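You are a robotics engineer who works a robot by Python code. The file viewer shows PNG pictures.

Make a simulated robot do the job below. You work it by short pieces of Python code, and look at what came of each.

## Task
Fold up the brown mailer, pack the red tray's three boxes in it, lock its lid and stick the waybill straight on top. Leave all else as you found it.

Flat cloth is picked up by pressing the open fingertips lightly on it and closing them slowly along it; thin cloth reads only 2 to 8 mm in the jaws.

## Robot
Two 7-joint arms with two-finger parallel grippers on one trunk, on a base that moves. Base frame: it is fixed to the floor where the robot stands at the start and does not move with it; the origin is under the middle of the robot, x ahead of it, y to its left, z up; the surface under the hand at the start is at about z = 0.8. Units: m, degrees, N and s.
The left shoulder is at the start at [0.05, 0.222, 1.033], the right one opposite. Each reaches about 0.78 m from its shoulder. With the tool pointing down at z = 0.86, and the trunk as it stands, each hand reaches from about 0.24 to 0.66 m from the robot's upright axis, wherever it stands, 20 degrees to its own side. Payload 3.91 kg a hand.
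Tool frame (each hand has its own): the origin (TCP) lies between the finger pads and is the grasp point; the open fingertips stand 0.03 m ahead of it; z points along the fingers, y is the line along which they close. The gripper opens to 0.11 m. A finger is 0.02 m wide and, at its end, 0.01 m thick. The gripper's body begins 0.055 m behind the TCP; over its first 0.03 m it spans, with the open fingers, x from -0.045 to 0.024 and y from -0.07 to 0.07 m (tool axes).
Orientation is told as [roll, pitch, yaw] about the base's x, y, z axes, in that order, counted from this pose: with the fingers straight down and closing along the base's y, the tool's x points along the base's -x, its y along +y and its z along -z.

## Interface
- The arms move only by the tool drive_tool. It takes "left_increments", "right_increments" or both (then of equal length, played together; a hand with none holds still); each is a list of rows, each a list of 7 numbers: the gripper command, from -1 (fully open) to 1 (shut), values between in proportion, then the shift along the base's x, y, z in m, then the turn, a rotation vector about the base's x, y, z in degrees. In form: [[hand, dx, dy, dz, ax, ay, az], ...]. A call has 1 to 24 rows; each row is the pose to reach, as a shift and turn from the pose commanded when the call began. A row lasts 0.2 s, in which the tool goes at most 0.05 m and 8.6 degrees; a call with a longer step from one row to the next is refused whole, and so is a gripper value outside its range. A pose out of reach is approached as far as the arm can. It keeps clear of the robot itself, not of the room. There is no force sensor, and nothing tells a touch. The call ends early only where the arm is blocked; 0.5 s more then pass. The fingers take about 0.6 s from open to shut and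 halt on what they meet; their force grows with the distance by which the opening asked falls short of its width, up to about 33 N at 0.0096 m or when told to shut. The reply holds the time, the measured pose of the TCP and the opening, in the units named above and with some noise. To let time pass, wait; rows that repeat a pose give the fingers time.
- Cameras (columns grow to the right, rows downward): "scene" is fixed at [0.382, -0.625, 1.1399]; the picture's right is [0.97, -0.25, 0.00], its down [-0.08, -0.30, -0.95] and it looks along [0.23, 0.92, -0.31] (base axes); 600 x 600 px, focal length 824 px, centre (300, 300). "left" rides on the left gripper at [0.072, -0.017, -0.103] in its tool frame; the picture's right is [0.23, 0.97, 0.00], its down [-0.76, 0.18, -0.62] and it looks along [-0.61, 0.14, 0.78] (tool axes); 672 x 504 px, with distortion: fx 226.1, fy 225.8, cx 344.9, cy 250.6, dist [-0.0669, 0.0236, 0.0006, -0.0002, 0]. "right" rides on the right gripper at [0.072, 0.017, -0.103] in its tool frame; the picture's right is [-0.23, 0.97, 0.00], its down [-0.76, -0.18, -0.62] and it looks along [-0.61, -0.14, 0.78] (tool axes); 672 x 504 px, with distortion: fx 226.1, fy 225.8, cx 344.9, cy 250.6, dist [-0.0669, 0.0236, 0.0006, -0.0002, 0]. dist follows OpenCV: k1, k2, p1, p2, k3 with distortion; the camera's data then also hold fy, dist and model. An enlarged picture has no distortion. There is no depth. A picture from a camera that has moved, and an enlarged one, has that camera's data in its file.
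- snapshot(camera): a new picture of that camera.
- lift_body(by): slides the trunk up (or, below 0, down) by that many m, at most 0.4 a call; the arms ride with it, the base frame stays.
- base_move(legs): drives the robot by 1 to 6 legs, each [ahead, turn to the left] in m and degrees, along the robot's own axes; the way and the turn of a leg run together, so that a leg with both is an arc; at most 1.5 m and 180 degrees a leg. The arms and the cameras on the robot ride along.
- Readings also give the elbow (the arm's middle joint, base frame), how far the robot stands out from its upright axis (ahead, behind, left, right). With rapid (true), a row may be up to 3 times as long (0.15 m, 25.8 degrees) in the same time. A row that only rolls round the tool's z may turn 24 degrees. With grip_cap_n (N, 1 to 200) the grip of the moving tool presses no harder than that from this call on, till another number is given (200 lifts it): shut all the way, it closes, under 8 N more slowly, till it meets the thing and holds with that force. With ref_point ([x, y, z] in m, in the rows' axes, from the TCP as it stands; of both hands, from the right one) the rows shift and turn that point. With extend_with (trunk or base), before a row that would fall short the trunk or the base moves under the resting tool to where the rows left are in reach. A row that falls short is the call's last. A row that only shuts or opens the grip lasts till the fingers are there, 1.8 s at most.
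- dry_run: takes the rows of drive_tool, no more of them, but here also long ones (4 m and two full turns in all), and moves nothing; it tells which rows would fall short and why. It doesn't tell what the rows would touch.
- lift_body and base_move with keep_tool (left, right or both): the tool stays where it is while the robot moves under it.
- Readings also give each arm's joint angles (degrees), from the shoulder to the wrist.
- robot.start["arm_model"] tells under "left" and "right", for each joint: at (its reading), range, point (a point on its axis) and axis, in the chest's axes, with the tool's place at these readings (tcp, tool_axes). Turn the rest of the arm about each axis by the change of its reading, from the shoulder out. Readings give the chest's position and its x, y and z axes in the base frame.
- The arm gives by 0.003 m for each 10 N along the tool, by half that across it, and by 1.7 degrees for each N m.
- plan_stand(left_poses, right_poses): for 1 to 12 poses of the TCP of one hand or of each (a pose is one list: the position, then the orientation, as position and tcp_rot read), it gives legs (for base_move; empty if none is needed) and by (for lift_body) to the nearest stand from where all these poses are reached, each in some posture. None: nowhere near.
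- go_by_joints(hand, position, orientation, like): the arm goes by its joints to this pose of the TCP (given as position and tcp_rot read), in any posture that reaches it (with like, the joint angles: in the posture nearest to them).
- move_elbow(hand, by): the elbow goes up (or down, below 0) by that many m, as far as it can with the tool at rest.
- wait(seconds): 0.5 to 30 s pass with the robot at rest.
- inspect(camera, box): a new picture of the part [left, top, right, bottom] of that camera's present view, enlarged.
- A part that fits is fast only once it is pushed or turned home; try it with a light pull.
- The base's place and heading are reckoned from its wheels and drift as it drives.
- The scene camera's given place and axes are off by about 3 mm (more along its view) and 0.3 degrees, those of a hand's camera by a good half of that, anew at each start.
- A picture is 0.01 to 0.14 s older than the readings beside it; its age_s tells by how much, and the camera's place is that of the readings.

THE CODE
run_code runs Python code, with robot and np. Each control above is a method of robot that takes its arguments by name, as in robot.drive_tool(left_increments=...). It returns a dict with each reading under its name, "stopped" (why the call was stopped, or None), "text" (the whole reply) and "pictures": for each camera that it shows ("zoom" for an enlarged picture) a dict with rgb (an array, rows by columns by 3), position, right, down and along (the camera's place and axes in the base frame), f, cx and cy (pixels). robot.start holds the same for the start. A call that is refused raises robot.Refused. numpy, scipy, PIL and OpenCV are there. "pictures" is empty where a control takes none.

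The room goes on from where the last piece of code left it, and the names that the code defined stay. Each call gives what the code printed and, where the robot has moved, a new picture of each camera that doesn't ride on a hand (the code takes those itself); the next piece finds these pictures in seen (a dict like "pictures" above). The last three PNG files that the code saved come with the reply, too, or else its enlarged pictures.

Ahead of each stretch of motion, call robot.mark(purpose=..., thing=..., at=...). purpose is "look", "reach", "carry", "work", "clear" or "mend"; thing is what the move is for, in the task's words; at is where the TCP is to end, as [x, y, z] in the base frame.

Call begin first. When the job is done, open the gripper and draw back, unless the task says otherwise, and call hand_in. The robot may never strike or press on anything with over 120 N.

Request:
begin()

```text
The code runs in /workdir/runs/start0.
time: 0.0
left_position: [0.3405, 0.414, 0.9331]
left_tcp_rot: [0.0, 0.0, 0.0]
left_finger_gap: 0.1099
left_joint angles: [-0.2, 103.3, 8.6, 112.2, 105.5, -92.6, 23.5]
left_elbow: [0.0695, 0.5102, 1.105]
right_position: [0.4031, 0.0082, 0.9977]
right_tcp_rot: [0.0, 0.0, -0.1]
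right_finger_gap: 0.1098
right_joint angles: [102.5, 10.7, -75.9, 87.7, -77.9, 106.5, -99.7]
right_elbow: [0.335, -0.2576, 1.1025]
trunk travel left (down, up): [-0.275, 0.207]
robot x, y, heading: [0.001, -0.0008, -0.1]
stands out: [0.448, 0.293, 0.577, 0.32]
chest position: [0.0001, -0.001, 1.0331]
chest axes: [[1.0, 0.0, 0.0], [0.0, 1.0, 0.0], [0.0, 0.0, 1.0]]
at 0 s; pictures: scene
```

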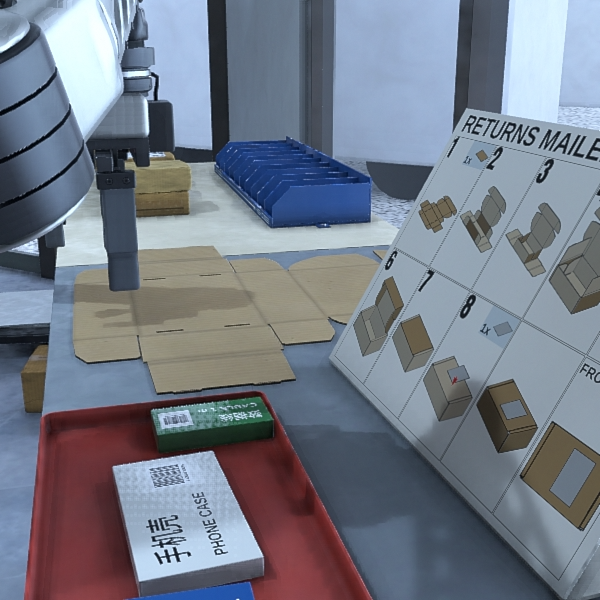

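```python
from PIL import Image
import json
print(robot.start.keys())
def save(p,name):
    Image.fromarray(p['rgb']).save(name)
def snap(c):
    return robot.snapshot(camera=c)['pictures'][c]
L=snap('left');R=snap('right')
save(L,'l.png');save(R,'r.png')
for p in (L,R): print({k:v for k,v in p.items() if k!='rgb'})
print(robot.start['arm_model'])
print(robot.start['text'])
```

```text
dict_keys(['stopped', 'text', 'time', 'left_position', 'left_tcp_rot', 'left_finger_gap', 'left_joint angles', 'left_elbow', 'right_position', 'right_tcp_rot', 'right_finger_gap', 'right_joint angles', 'right_elbow', 'trunk travel left (down, up)', 'robot x, y, heading', 'stands out', 'chest position', 'chest axes', 'pictures', 'arm_model'])
{'position': array([0.2684, 0.3974, 1.0369]), 'right': array([-2.278e-01,  9.738e-01, -8.000e-04]), 'down': array([0.7606, 0.1785, 0.6242]), 'along': array([ 0.608 ,  0.1416, -0.7813]), 'f': 226.1, 'cx': 344.9, 'cy': 250.6, 'fy': 225.8, 'dist': array([-0.0669,  0.0236,  0.0006, -0.0002,  0.    ]), 'model': 'radial', 'age_s': 0.047}
{'position': array([0.3295, 0.0254, 1.1024]), 'right': array([ 2.280e-01,  9.736e-01, -2.000e-04]), 'down': array([ 0.7601, -0.1778,  0.625 ]), 'along': array([ 0.6084, -0.1427, -0.7806]), 'f': 226.1, 'cx': 344.9, 'cy': 250.6, 'fy': 225.8, 'dist': array([-0.0669,  0.0236,  0.0006, -0.0002,  0.    ]), 'model': 'radial', 'age_s': 0.047}
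{'left': {'at': [-0.15, 103.31, 8.61, 112.15, 105.52, -92.61, 23.53], 'range': [[-66.0, 170.0], [-23.0, 147.0], [-147.0, 147.0], [2.0, 144.0], [-164.0, 164.0], [-115.0, 115.0], [-172.0, 172.0]], 'point': [[0.05, 0.1578, 0.0], [0.05, 0.2222, 0.0], [0.0501, 0.3091, 0.0205], [0.07, 0.5112, 0.0714], [0.1618, 0.4922, 0.0809], [0.3412, 0.414, 0.0899], [0.3412, 0.414, 0.0349]], 'axis': [[0.0, -1.0, 0.0], [1.0, 0.0, -0.0027], [-0.0006, -0.9732, -0.2302], [0.1472, 0.2276, -0.9626], [-0.9159, 0.3989, -0.0457], [-0.3993, -0.9168, 0.0001], [-0.0001, 0.0002, 1.0]], 'slides': [False, False, False, False, False, False, False], 'tcp': [0.3412, 0.414, -0.1001], 'tool_axes': [[-1.0, 0.0, -0.0001], [0.0, 1.0, -0.0002], [0.0001, -0.0002, -1.0]]}, 'right': {'at': [102.46, 10.68, -75.9, 87.73, -77.91, 106.55, -99.65], 'range': [[-66.0, 170.0], [-23.0, 147.0], [-147.0, 147.0], [2.0, 144.0], [-164.0, 164.0], [-115.0, 115.0], [-172.0, 172.0]], 'point': [[0.05, -0.1578, 0.0], [0.05, -0.2222, 0.0], [0.1357, -0.2388, 0.0189], [0.338, -0.2583, 0.0686], [0.3719, -0.1757, 0.0989], [0.4034, 0.0094, 0.1547], [0.4034, 0.0094, 0.0997]], 'axis': [[0.0, -1.0, 0.0], [0.2157, 0.0, -0.9765], [0.9596, -0.1853, 0.212], [-0.2533, -0.2395, 0.9373], [0.1607, 0.945, 0.2849], [-0.9858, 0.1677, 0.0], [0.0, 0.0001, -1.0]], 'slides': [False, False, False, False, False, False, False], 'tcp': [0.4034, 0.0094, -0.0353], 'tool_axes': [[-1.0, 0.0, 0.0], [0.0, 1.0, 0.0001], [0.0, 0.0001, -1.0]]}}
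time: 0.0
left_position: [0.3405, 0.414, 0.9331]
left_tcp_rot: [0.0, 0.0, 0.0]
left_finger_gap: 0.1099
left_joint angles: [-0.2, 103.3, 8.6, 112.2, 105.5, -92.6, 23.5]
left_elbow: [0.0695, 0.5102, 1.105]
right_position: [0.4031, 0.0082, 0.9977]
right_tcp_rot: [0.0, 0.0, -0.1]
right_finger_gap: 0.1098
right_joint angles: [102.5, 10.7, -75.9, 87.7, -77.9, 106.5, -99.7]
right_elbow: [0.335, -0.2576, 1.1025]
trunk travel left (down, up): [-0.275, 0.207]
robot x, y, heading: [0.001, -0.0008, -0.1]
stands out: [0.448, 0.293, 0.577, 0.32]
chest position: [0.0001, -0.001, 1.0331]
chest axes: [[1.0, 0.0, 0.0], [0.0, 1.0, 0.0], [0.0, 0.0, 1.0]]
at 0 s; pictures: l.png, r.png
```

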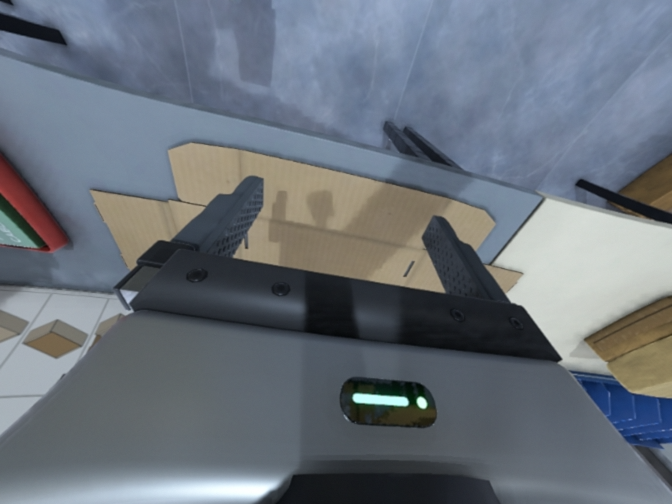

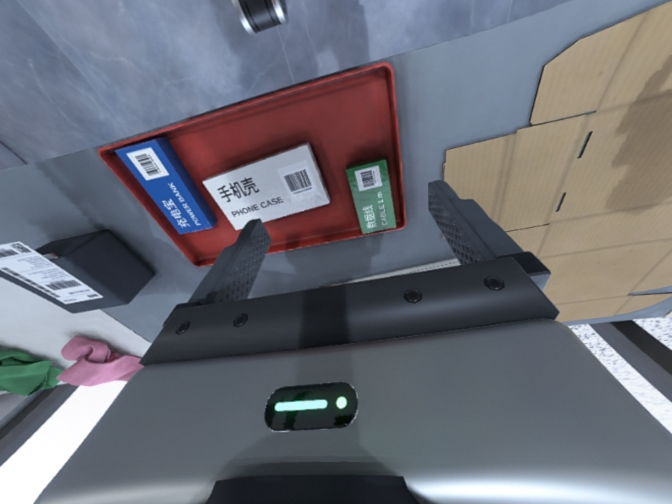

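```python
def zoom(c,box,name=None):
    p=robot.inspect(camera=c,box=box)['pictures']['zoom']
    if name: save(p,name)
    return p
z1=zoom('scene',[320,100,600,380],'z1.png')
z2=zoom('scene',[320,300,600,580],'z2.png')
z3=zoom('scene',[60,170,400,410],'z3.png')
print(z1['rgb'].shape,{k:v for k,v in z1.items() if k!='rgb'})
```

```text
(600, 600, 3) {'position': array([ 0.382 , -0.625 ,  1.1399]), 'right': array([ 0.9692, -0.2465,  0.    ]), 'down': array([-0.0766, -0.3011, -0.9505]), 'along': array([ 0.2343,  0.9212, -0.3107]), 'f': 1766.2, 'cx': -42.9, 'cy': 428.6, 'age_s': 0.036}
at 0 s; pictures: z1.png, z2.png, z3.png
```

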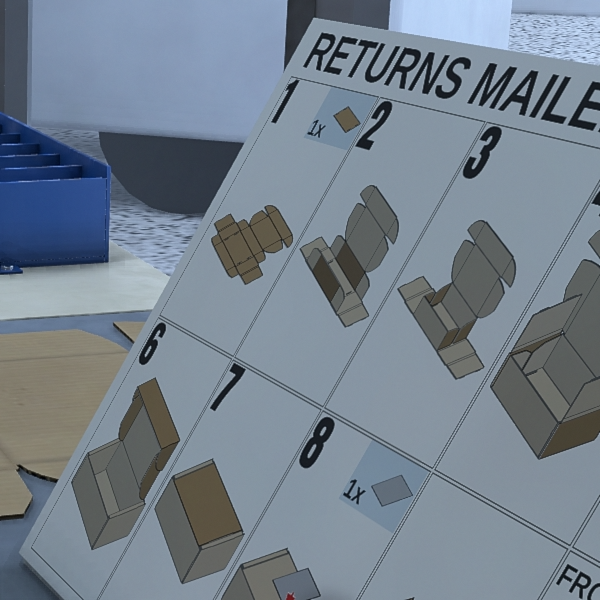

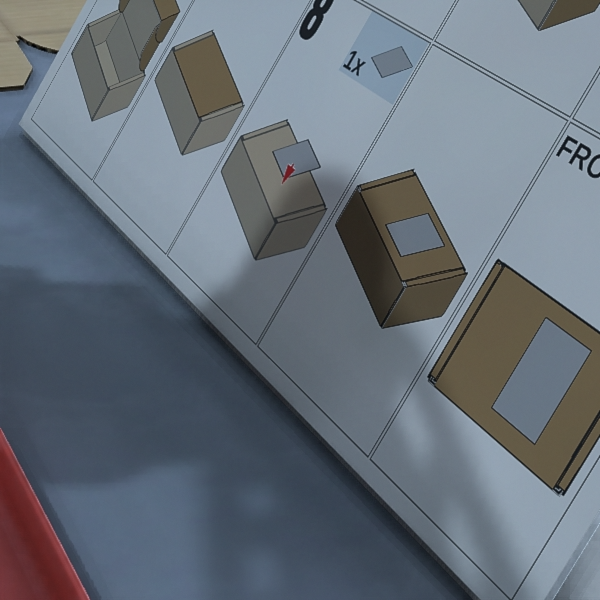

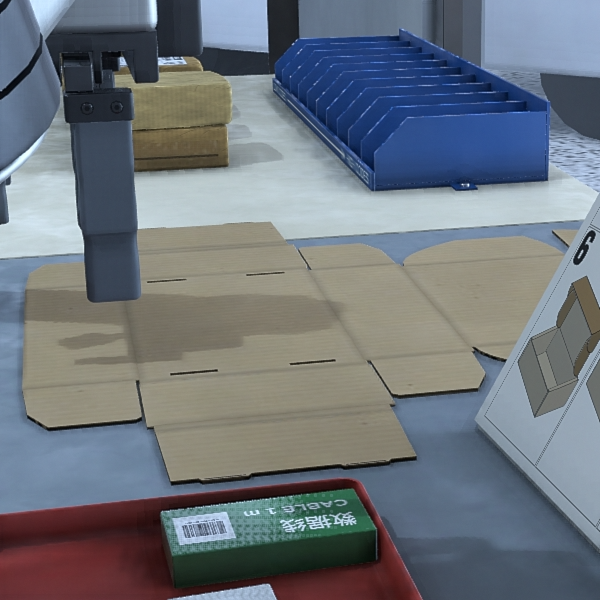

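```python
import cv2
def proj(p,P):
    P=np.asarray(P,float); d=P-p['position']
    X=d@p['right'];Y=d@p['down'];Z=d@p['along']
    Z=np.where(Z<1e-4,1e-4,Z)
    x=X/Z;y=Y/Z
    if 'dist' in p and p['dist'] is not None:
        k1,k2,p1,p2,k3=p['dist'];r2=x*x+y*y
        rad=1+k1*r2+k2*r2*r2+k3*r2**3
        x,y=x*rad+2*p1*x*y+p2*(r2+2*x*x),y*rad+p1*(r2+2*y*y)+2*p2*x*y
    return np.stack([p['f']*x+p['cx'],p.get('fy',p['f'])*y+p['cy']],-1)
def ray(p,uv):
    u,v=uv
    x=(u-p['cx'])/p['f'];y=(v-p['cy'])/p.get('fy',p['f'])
    if 'dist' in p and p['dist'] is not None:
        K=np.array([[p['f'],0,p['cx']],[0,p.get('fy',p['f']),p['cy']],[0,0,1]])
        x,y=cv2.undistortPointsIter(np.array([[[u,v]]],float),K,np.array(p['dist']),None,None,(3,50,1e-9))[0,0]
    d=x*p['right']+y*p['down']+p['along']
    return d/np.linalg.norm(d)
def onz(p,uv,z):
    d=ray(p,uv);o=p['position'];return o+d*(z-o[2])/d[2]
def tri(obs):
    A=np.zeros((3,3));b=np.zeros(3)
    for p,uv in obs:
        d=ray(p,uv);M=np.eye(3)-np.outer(d,d);A+=M;b+=M@p['position']
    P=np.linalg.solve(A,b)
    return P,[np.round(proj(p,P)-uv,1) for p,uv in obs]
def ortho(p,z,x0,x1,y0,y1,res=0.001,grid=0.05):
    # image: up=+x, left=+y
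    xs=np.arange(x1,x0,-res);ys=np.arange(y1,y0,-res)
    X,Y=np.meshgrid(xs,ys,indexing='ij')
    P=np.stack([X,Y,np.full_like(X,z)],-1)
    uv=proj(p,P).astype(np.float32)
    im=cv2.remap(p['rgb'],uv[...,0],uv[...,1],cv2.INTER_CUBIC)
    im=np.ascontiguousarray(im)
    if grid:
        for x in np.arange(np.ceil(x0/grid)*grid,x1,grid):
            r=int(round((x1-x)/res));cv2.line(im,(0,r),(8,r),(255,255,0),1);cv2.putText(im,'%.2f'%x,(10,r+4),0,0.4,(255,255,0),1)
            for y in np.arange(np.ceil(y0/grid)*grid,y1,grid):
                c=int(round((y1-y)/res));cv2.drawMarker(im,(c,r),(255,0,0),0,5,1)
        for y in np.arange(np.ceil(y0/grid)*grid,y1,grid):
            c=int(round((y1-y)/res));cv2.putText(im,'%.2f'%y,(c-14,12),0,0.4,(255,255,0),1)
    return im
def sv(im,n): Image.fromarray(im).save(n)
S=snap('scene')
sv(ortho(z3,0.8,0.25,0.9,0.05,0.75,0.0008),'o1.png')
sv(ortho(R,0.8,0.2,0.85,-0.6,0.6,0.001),'o2.png')
sv(ortho(L,0.8,0.25,0.9,0.05,0.75,0.0008),'o3.png')
```

```text
at 0 s; pictures: o1.png, o2.png, o3.png
```

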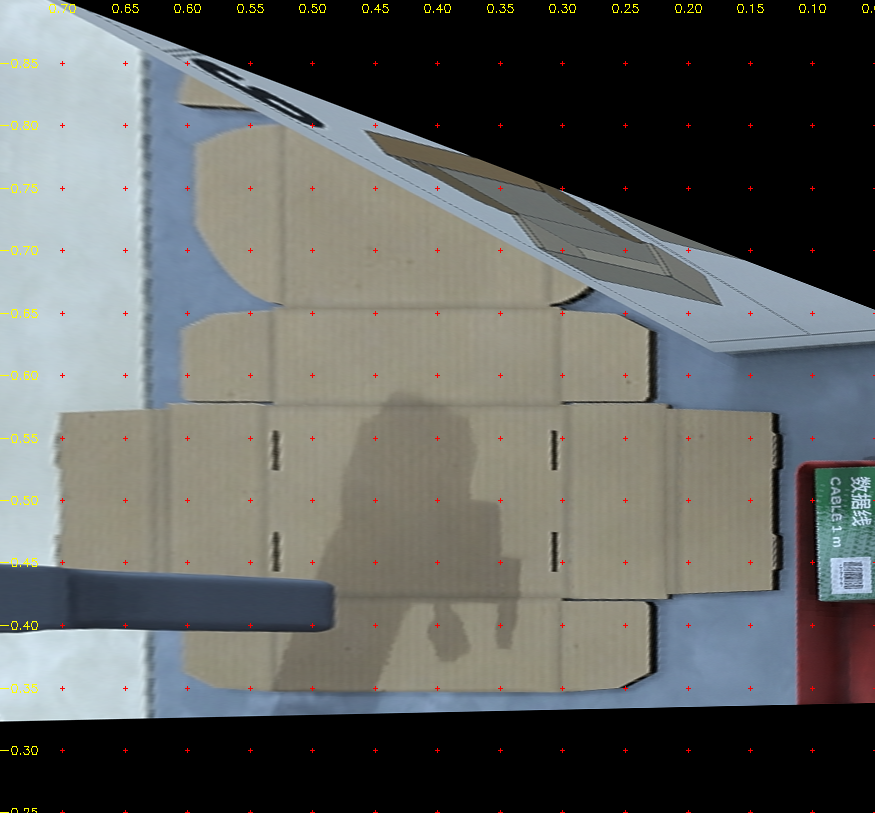

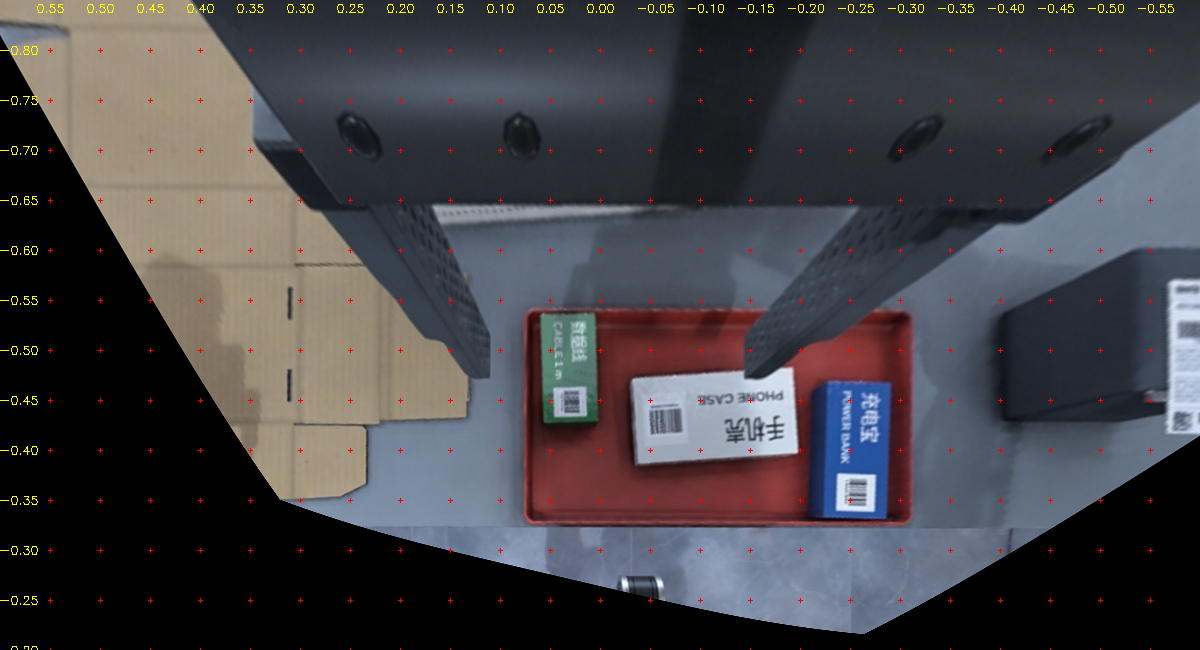

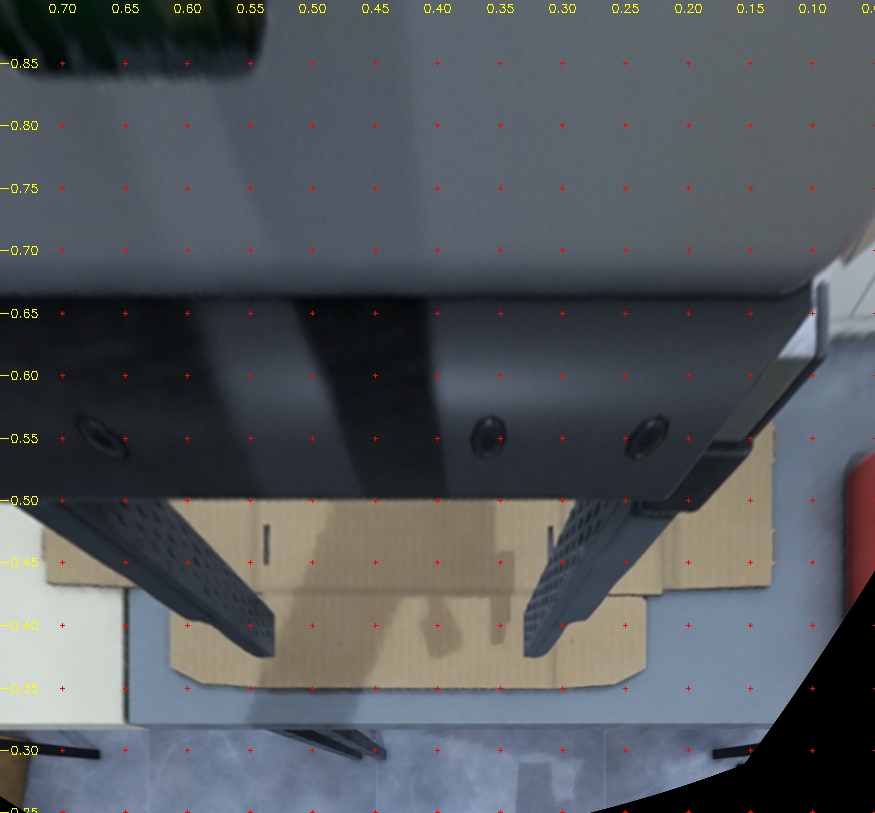

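```python
za=zoom('right',[0,200,170,330],'z1.png')
zb=zoom('right',[420,0,672,260],'z2.png')
zc=zoom('right',[90,40,420,290],'z3.png')
```

```text
at 0 s; pictures: z1.png, z2.png, z3.png
```

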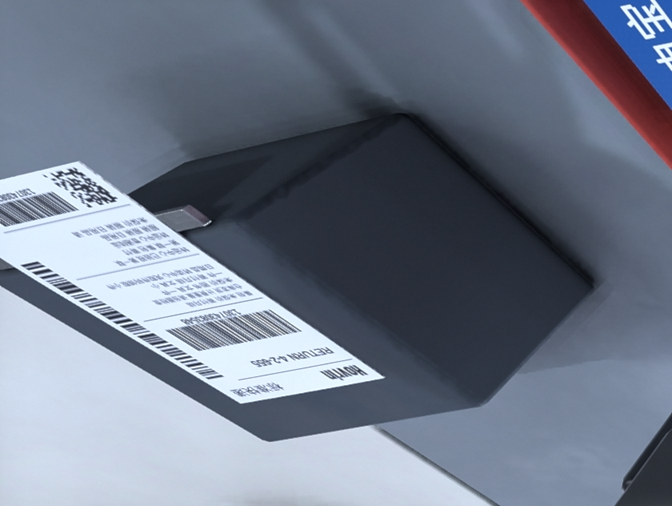

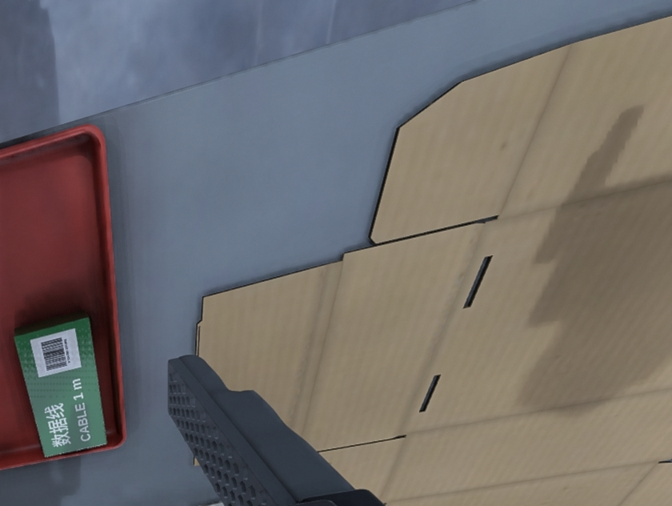

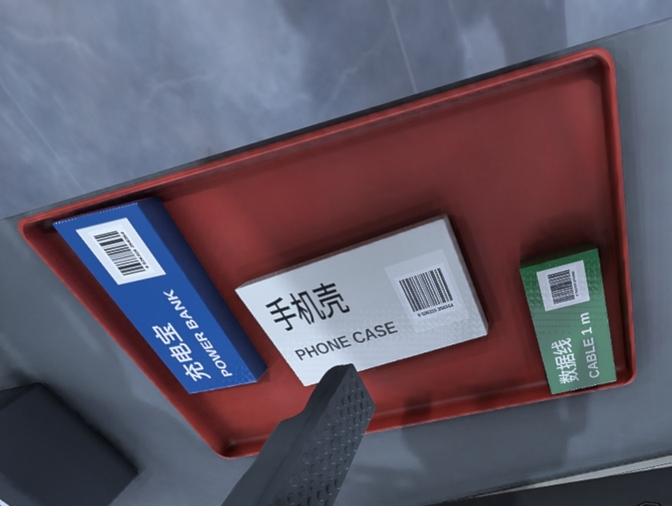

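```python
zi=[zoom('scene',b) for b in ([400,150,500,250],[440,170,540,270],[490,180,590,280],[500,200,600,320],[335,260,435,380],[380,300,480,430])]
W=np.zeros((1200,1800,3),np.uint8)
for i,p in enumerate(zi):
    im=p['rgb'];print(im.shape)
    W[(i//3)*600:(i//3)*600+im.shape[0],(i%3)*600:(i%3)*600+im.shape[1]]=im[:600,:600]
sv(W,'w.png')
```

```text
(600, 600, 3)
(600, 600, 3)
(600, 600, 3)
(600, 600, 3)
(600, 600, 3)
(600, 600, 3)
at 0 s; pictures: w.png
```

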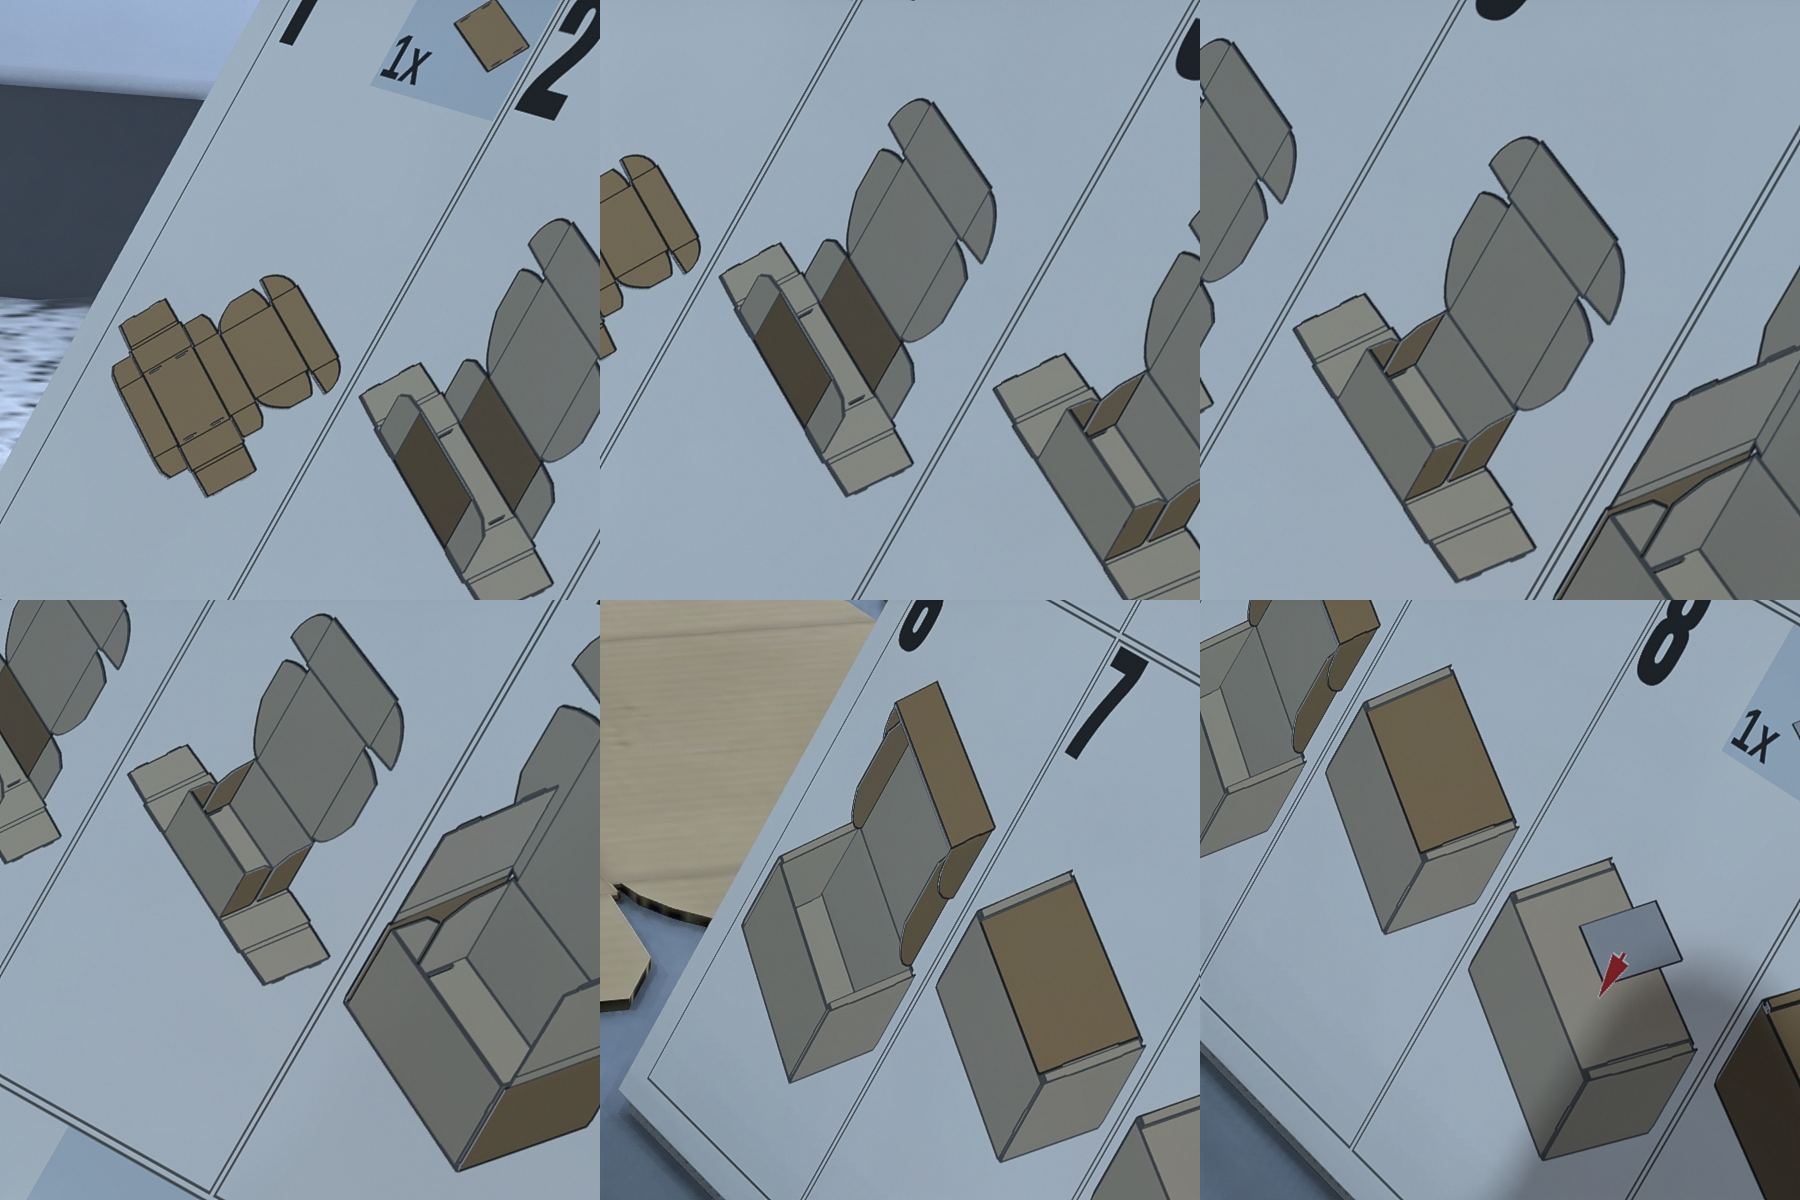

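```python
def tile(ps,n,cols=3):
    ims=[p['rgb'] if isinstance(p,dict) else p for p in ps]
    h=max(i.shape[0] for i in ims);w=max(i.shape[1] for i in ims)
    rows=(len(ims)+cols-1)//cols
    W=np.zeros((h*rows,w*cols,3),np.uint8)
    for i,im in enumerate(ims): W[(i//cols)*h:(i//cols)*h+im.shape[0],(i%cols)*w:(i%cols)*w+im.shape[1]]=im
    sv(W,n)
zs=[zoom('scene',b) for b in ([65,300,165,400],[135,310,235,410],[215,310,315,410],[270,270,370,370],[300,215,400,315],[170,210,270,310])]
tile(zs,'w.png')
```

```text
at 0 s; pictures: w.png
```

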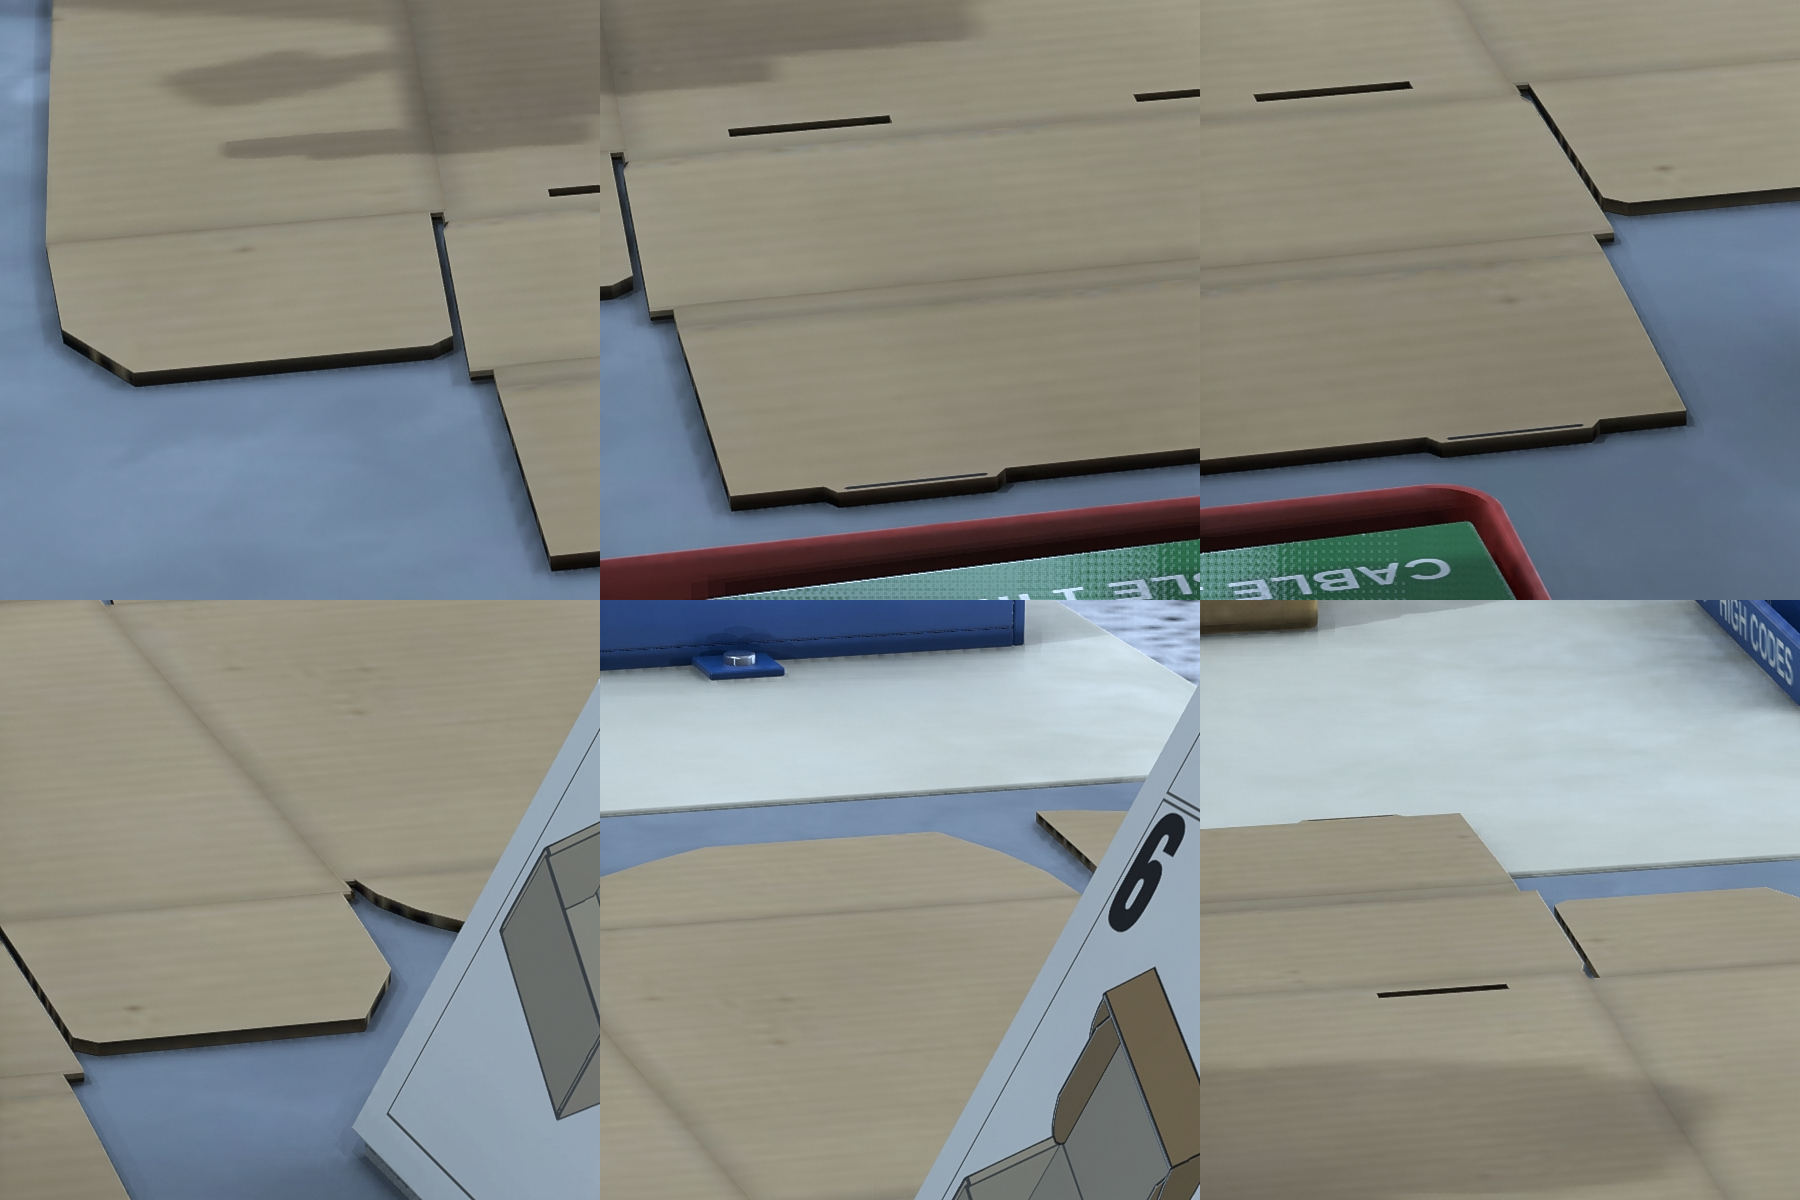

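```python
rs=[zoom('right',b) for b in ([430,110,542,194],[510,50,622,134],[520,130,632,214],[560,220,672,304],[560,260,672,344],[560,0,672,84])]
tile(rs,'w.png')
ls=[zoom('left',b) for b in ([80,160,192,244],[150,130,262,214],[420,190,532,274],[370,100,482,184],[0,280,140,385],[360,220,472,304])]
tile(ls,'w2.png')
```

```text
at 0 s; pictures: none, as the robot has not moved
```

View /workdir/runs/start0/w.png

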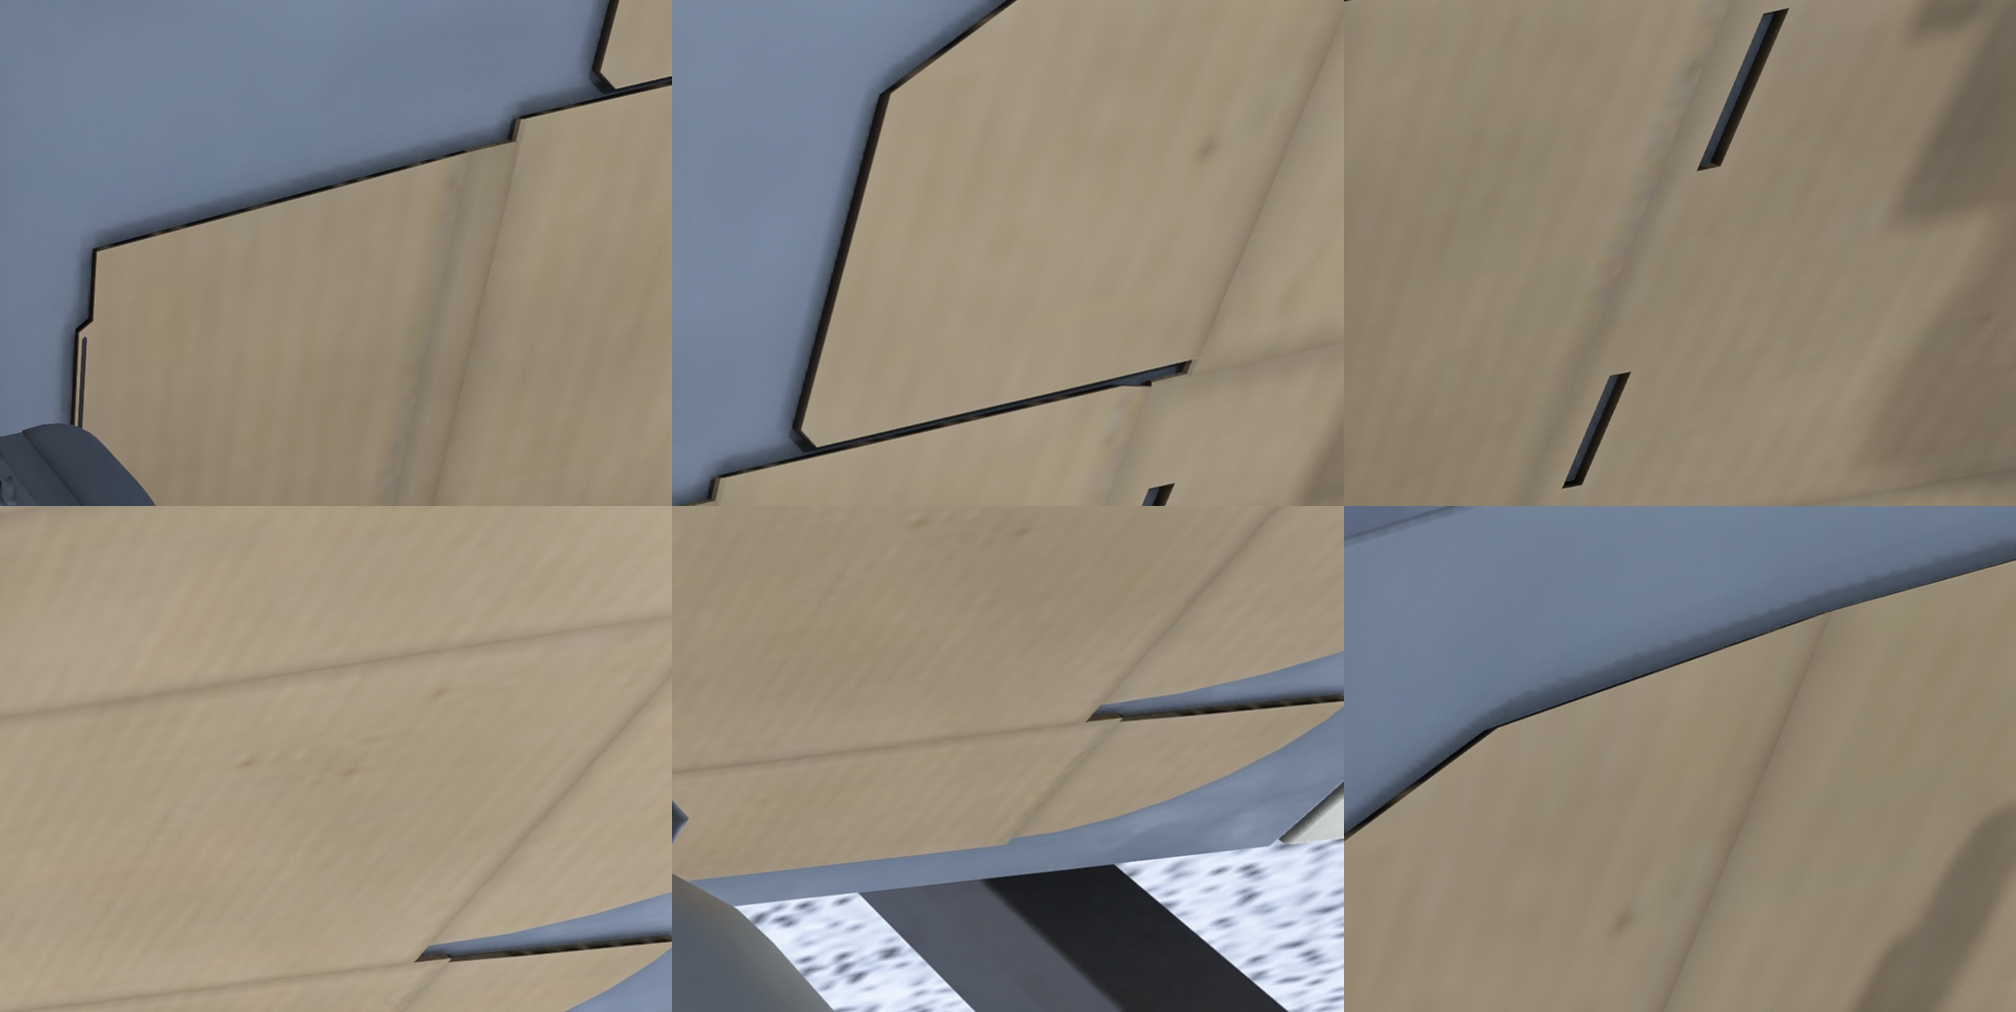

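View /workdir/runs/start0/w2.png

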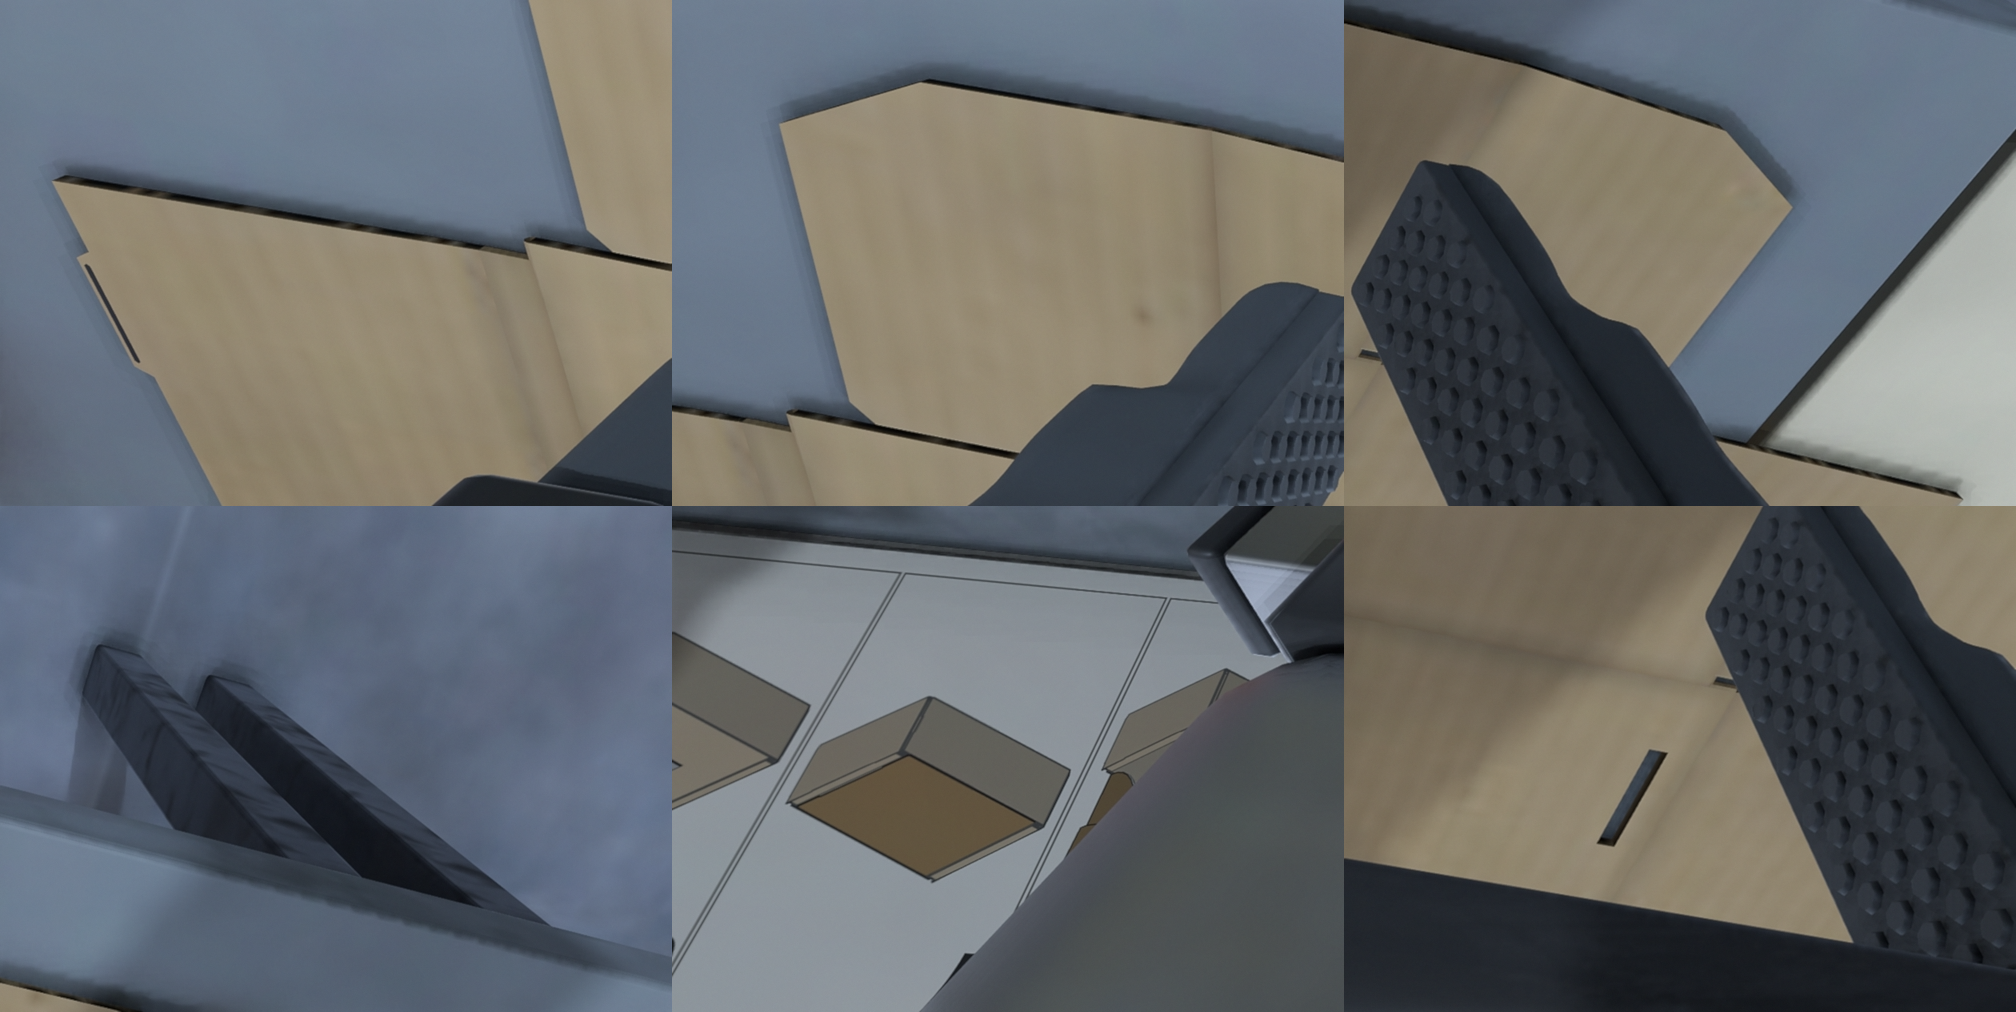

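```python
np.set_printoptions(precision=4,suppress=True)
F={'A':[(zs[1],(131,496)),(rs[0],(97,251)),(ls[0],(54,181))],
'B':[(zs[1],(50,312)),(rs[0],(520,119)),(ls[0],(524,240))],
'C':[(zs[0],(135,373)),(rs[1],(218,94)),(ls[1],(108,124))],
'D':[(zs[0],(63,330)),(rs[5],(154,222)),(ls[1],(249,82))],
'E':[(zs[0],(47,246)),(rs[5],(485,106)),(ls[1],(539,130))],
'F':[(zs[1],(129,129)),(rs[2],(444,9))],
'G':[(zs[2],(209,82)),(rs[2],(238,485))],
'H':[(zs[0],(431,213)),(rs[1],(521,360))]}
for k,o in F.items():
    print(k,*tri(o)); print('   ',[onz(p,uv,0.803)[:2] for p,uv in o])
for nm,p,uv in [('leg',ls[3],(100,140)),('leg2',ls[3],(215,171))]: print(nm,onz(p,uv,0))
```

```text
A [0.4314 0.1343 0.8001] [array([15.5, -7.6]), array([-0.9, -9.1]), array([-2. , -4.8])]
    [array([0.4283, 0.1255]), array([0.4324, 0.1336]), array([0.4304, 0.1374])]
B [0.4245 0.2206 0.7994] [array([15.3, -8.1]), array([ -0.8, -11.5]), array([-0.7, -4.2])]
    [array([0.4211, 0.2084]), array([0.4256, 0.2189]), array([0.423 , 0.2232])]
C [0.3655 0.2343 0.7995] [array([13.9, -7.5]), array([ -3., -13.]), array([ 1.3, -3.7])]
    [array([0.3632, 0.2226]), array([0.3671, 0.233 ]), array([0.3648, 0.2363])]
D [0.3527 0.2598 0.7994] [array([13.4, -8. ]), array([ -4.3, -13.7]), array([ 2.1, -3.1])]
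    [array([0.3507, 0.2469]), array([0.3545, 0.2584]), array([0.352 , 0.2614])]
E [0.3496 0.3077 0.7986] [array([13.4, -8.3]), array([ -4.8, -14.8]), array([ 2.1, -3.4])]
    [array([0.3475, 0.2918]), array([0.3514, 0.3053]), array([0.3488, 0.3089])]
F [0.4463 0.3123 0.8   ] [array([13.2, -8.2]), array([ -1.7, -15.2])]
    [array([0.4428, 0.2998]), array([0.4484, 0.311 ])]
G [0.5587 0.3094 0.8018] [array([ 11.2, -11.8]), array([ -4.6, -11.9])]
    [array([0.5546, 0.2996]), array([0.5619, 0.3107])]
H [0.4229 0.3071 0.7987] [array([13.8, -7.4]), array([ -0.6, -16.5])]
    [array([0.4195, 0.2919]), array([0.4247, 0.3046])]
leg [0.3767 0.5946 0.    ]
leg2 [0.3763 0.6823 0.    ]
at 0 s; pictures: none, as the robot has not moved
```

```python
a=ortho(L,0.0,-0.6,1.0,-1.0,2.0,0.003,0.2); b=ortho(R,0.0,-0.6,1.0,-1.0,2.0,0.003,0.2)
tile([a,b],'w.png',1)
t=[zoom('left',[0,0,160,120]),zoom('left',[512,100,672,260]),zoom('right',[180,0,340,120]),zoom('scene',[0,200,130,430])]
tile(t,'w2.png',2)
```

```text
at 0 s; pictures: w.png, w2.png
```

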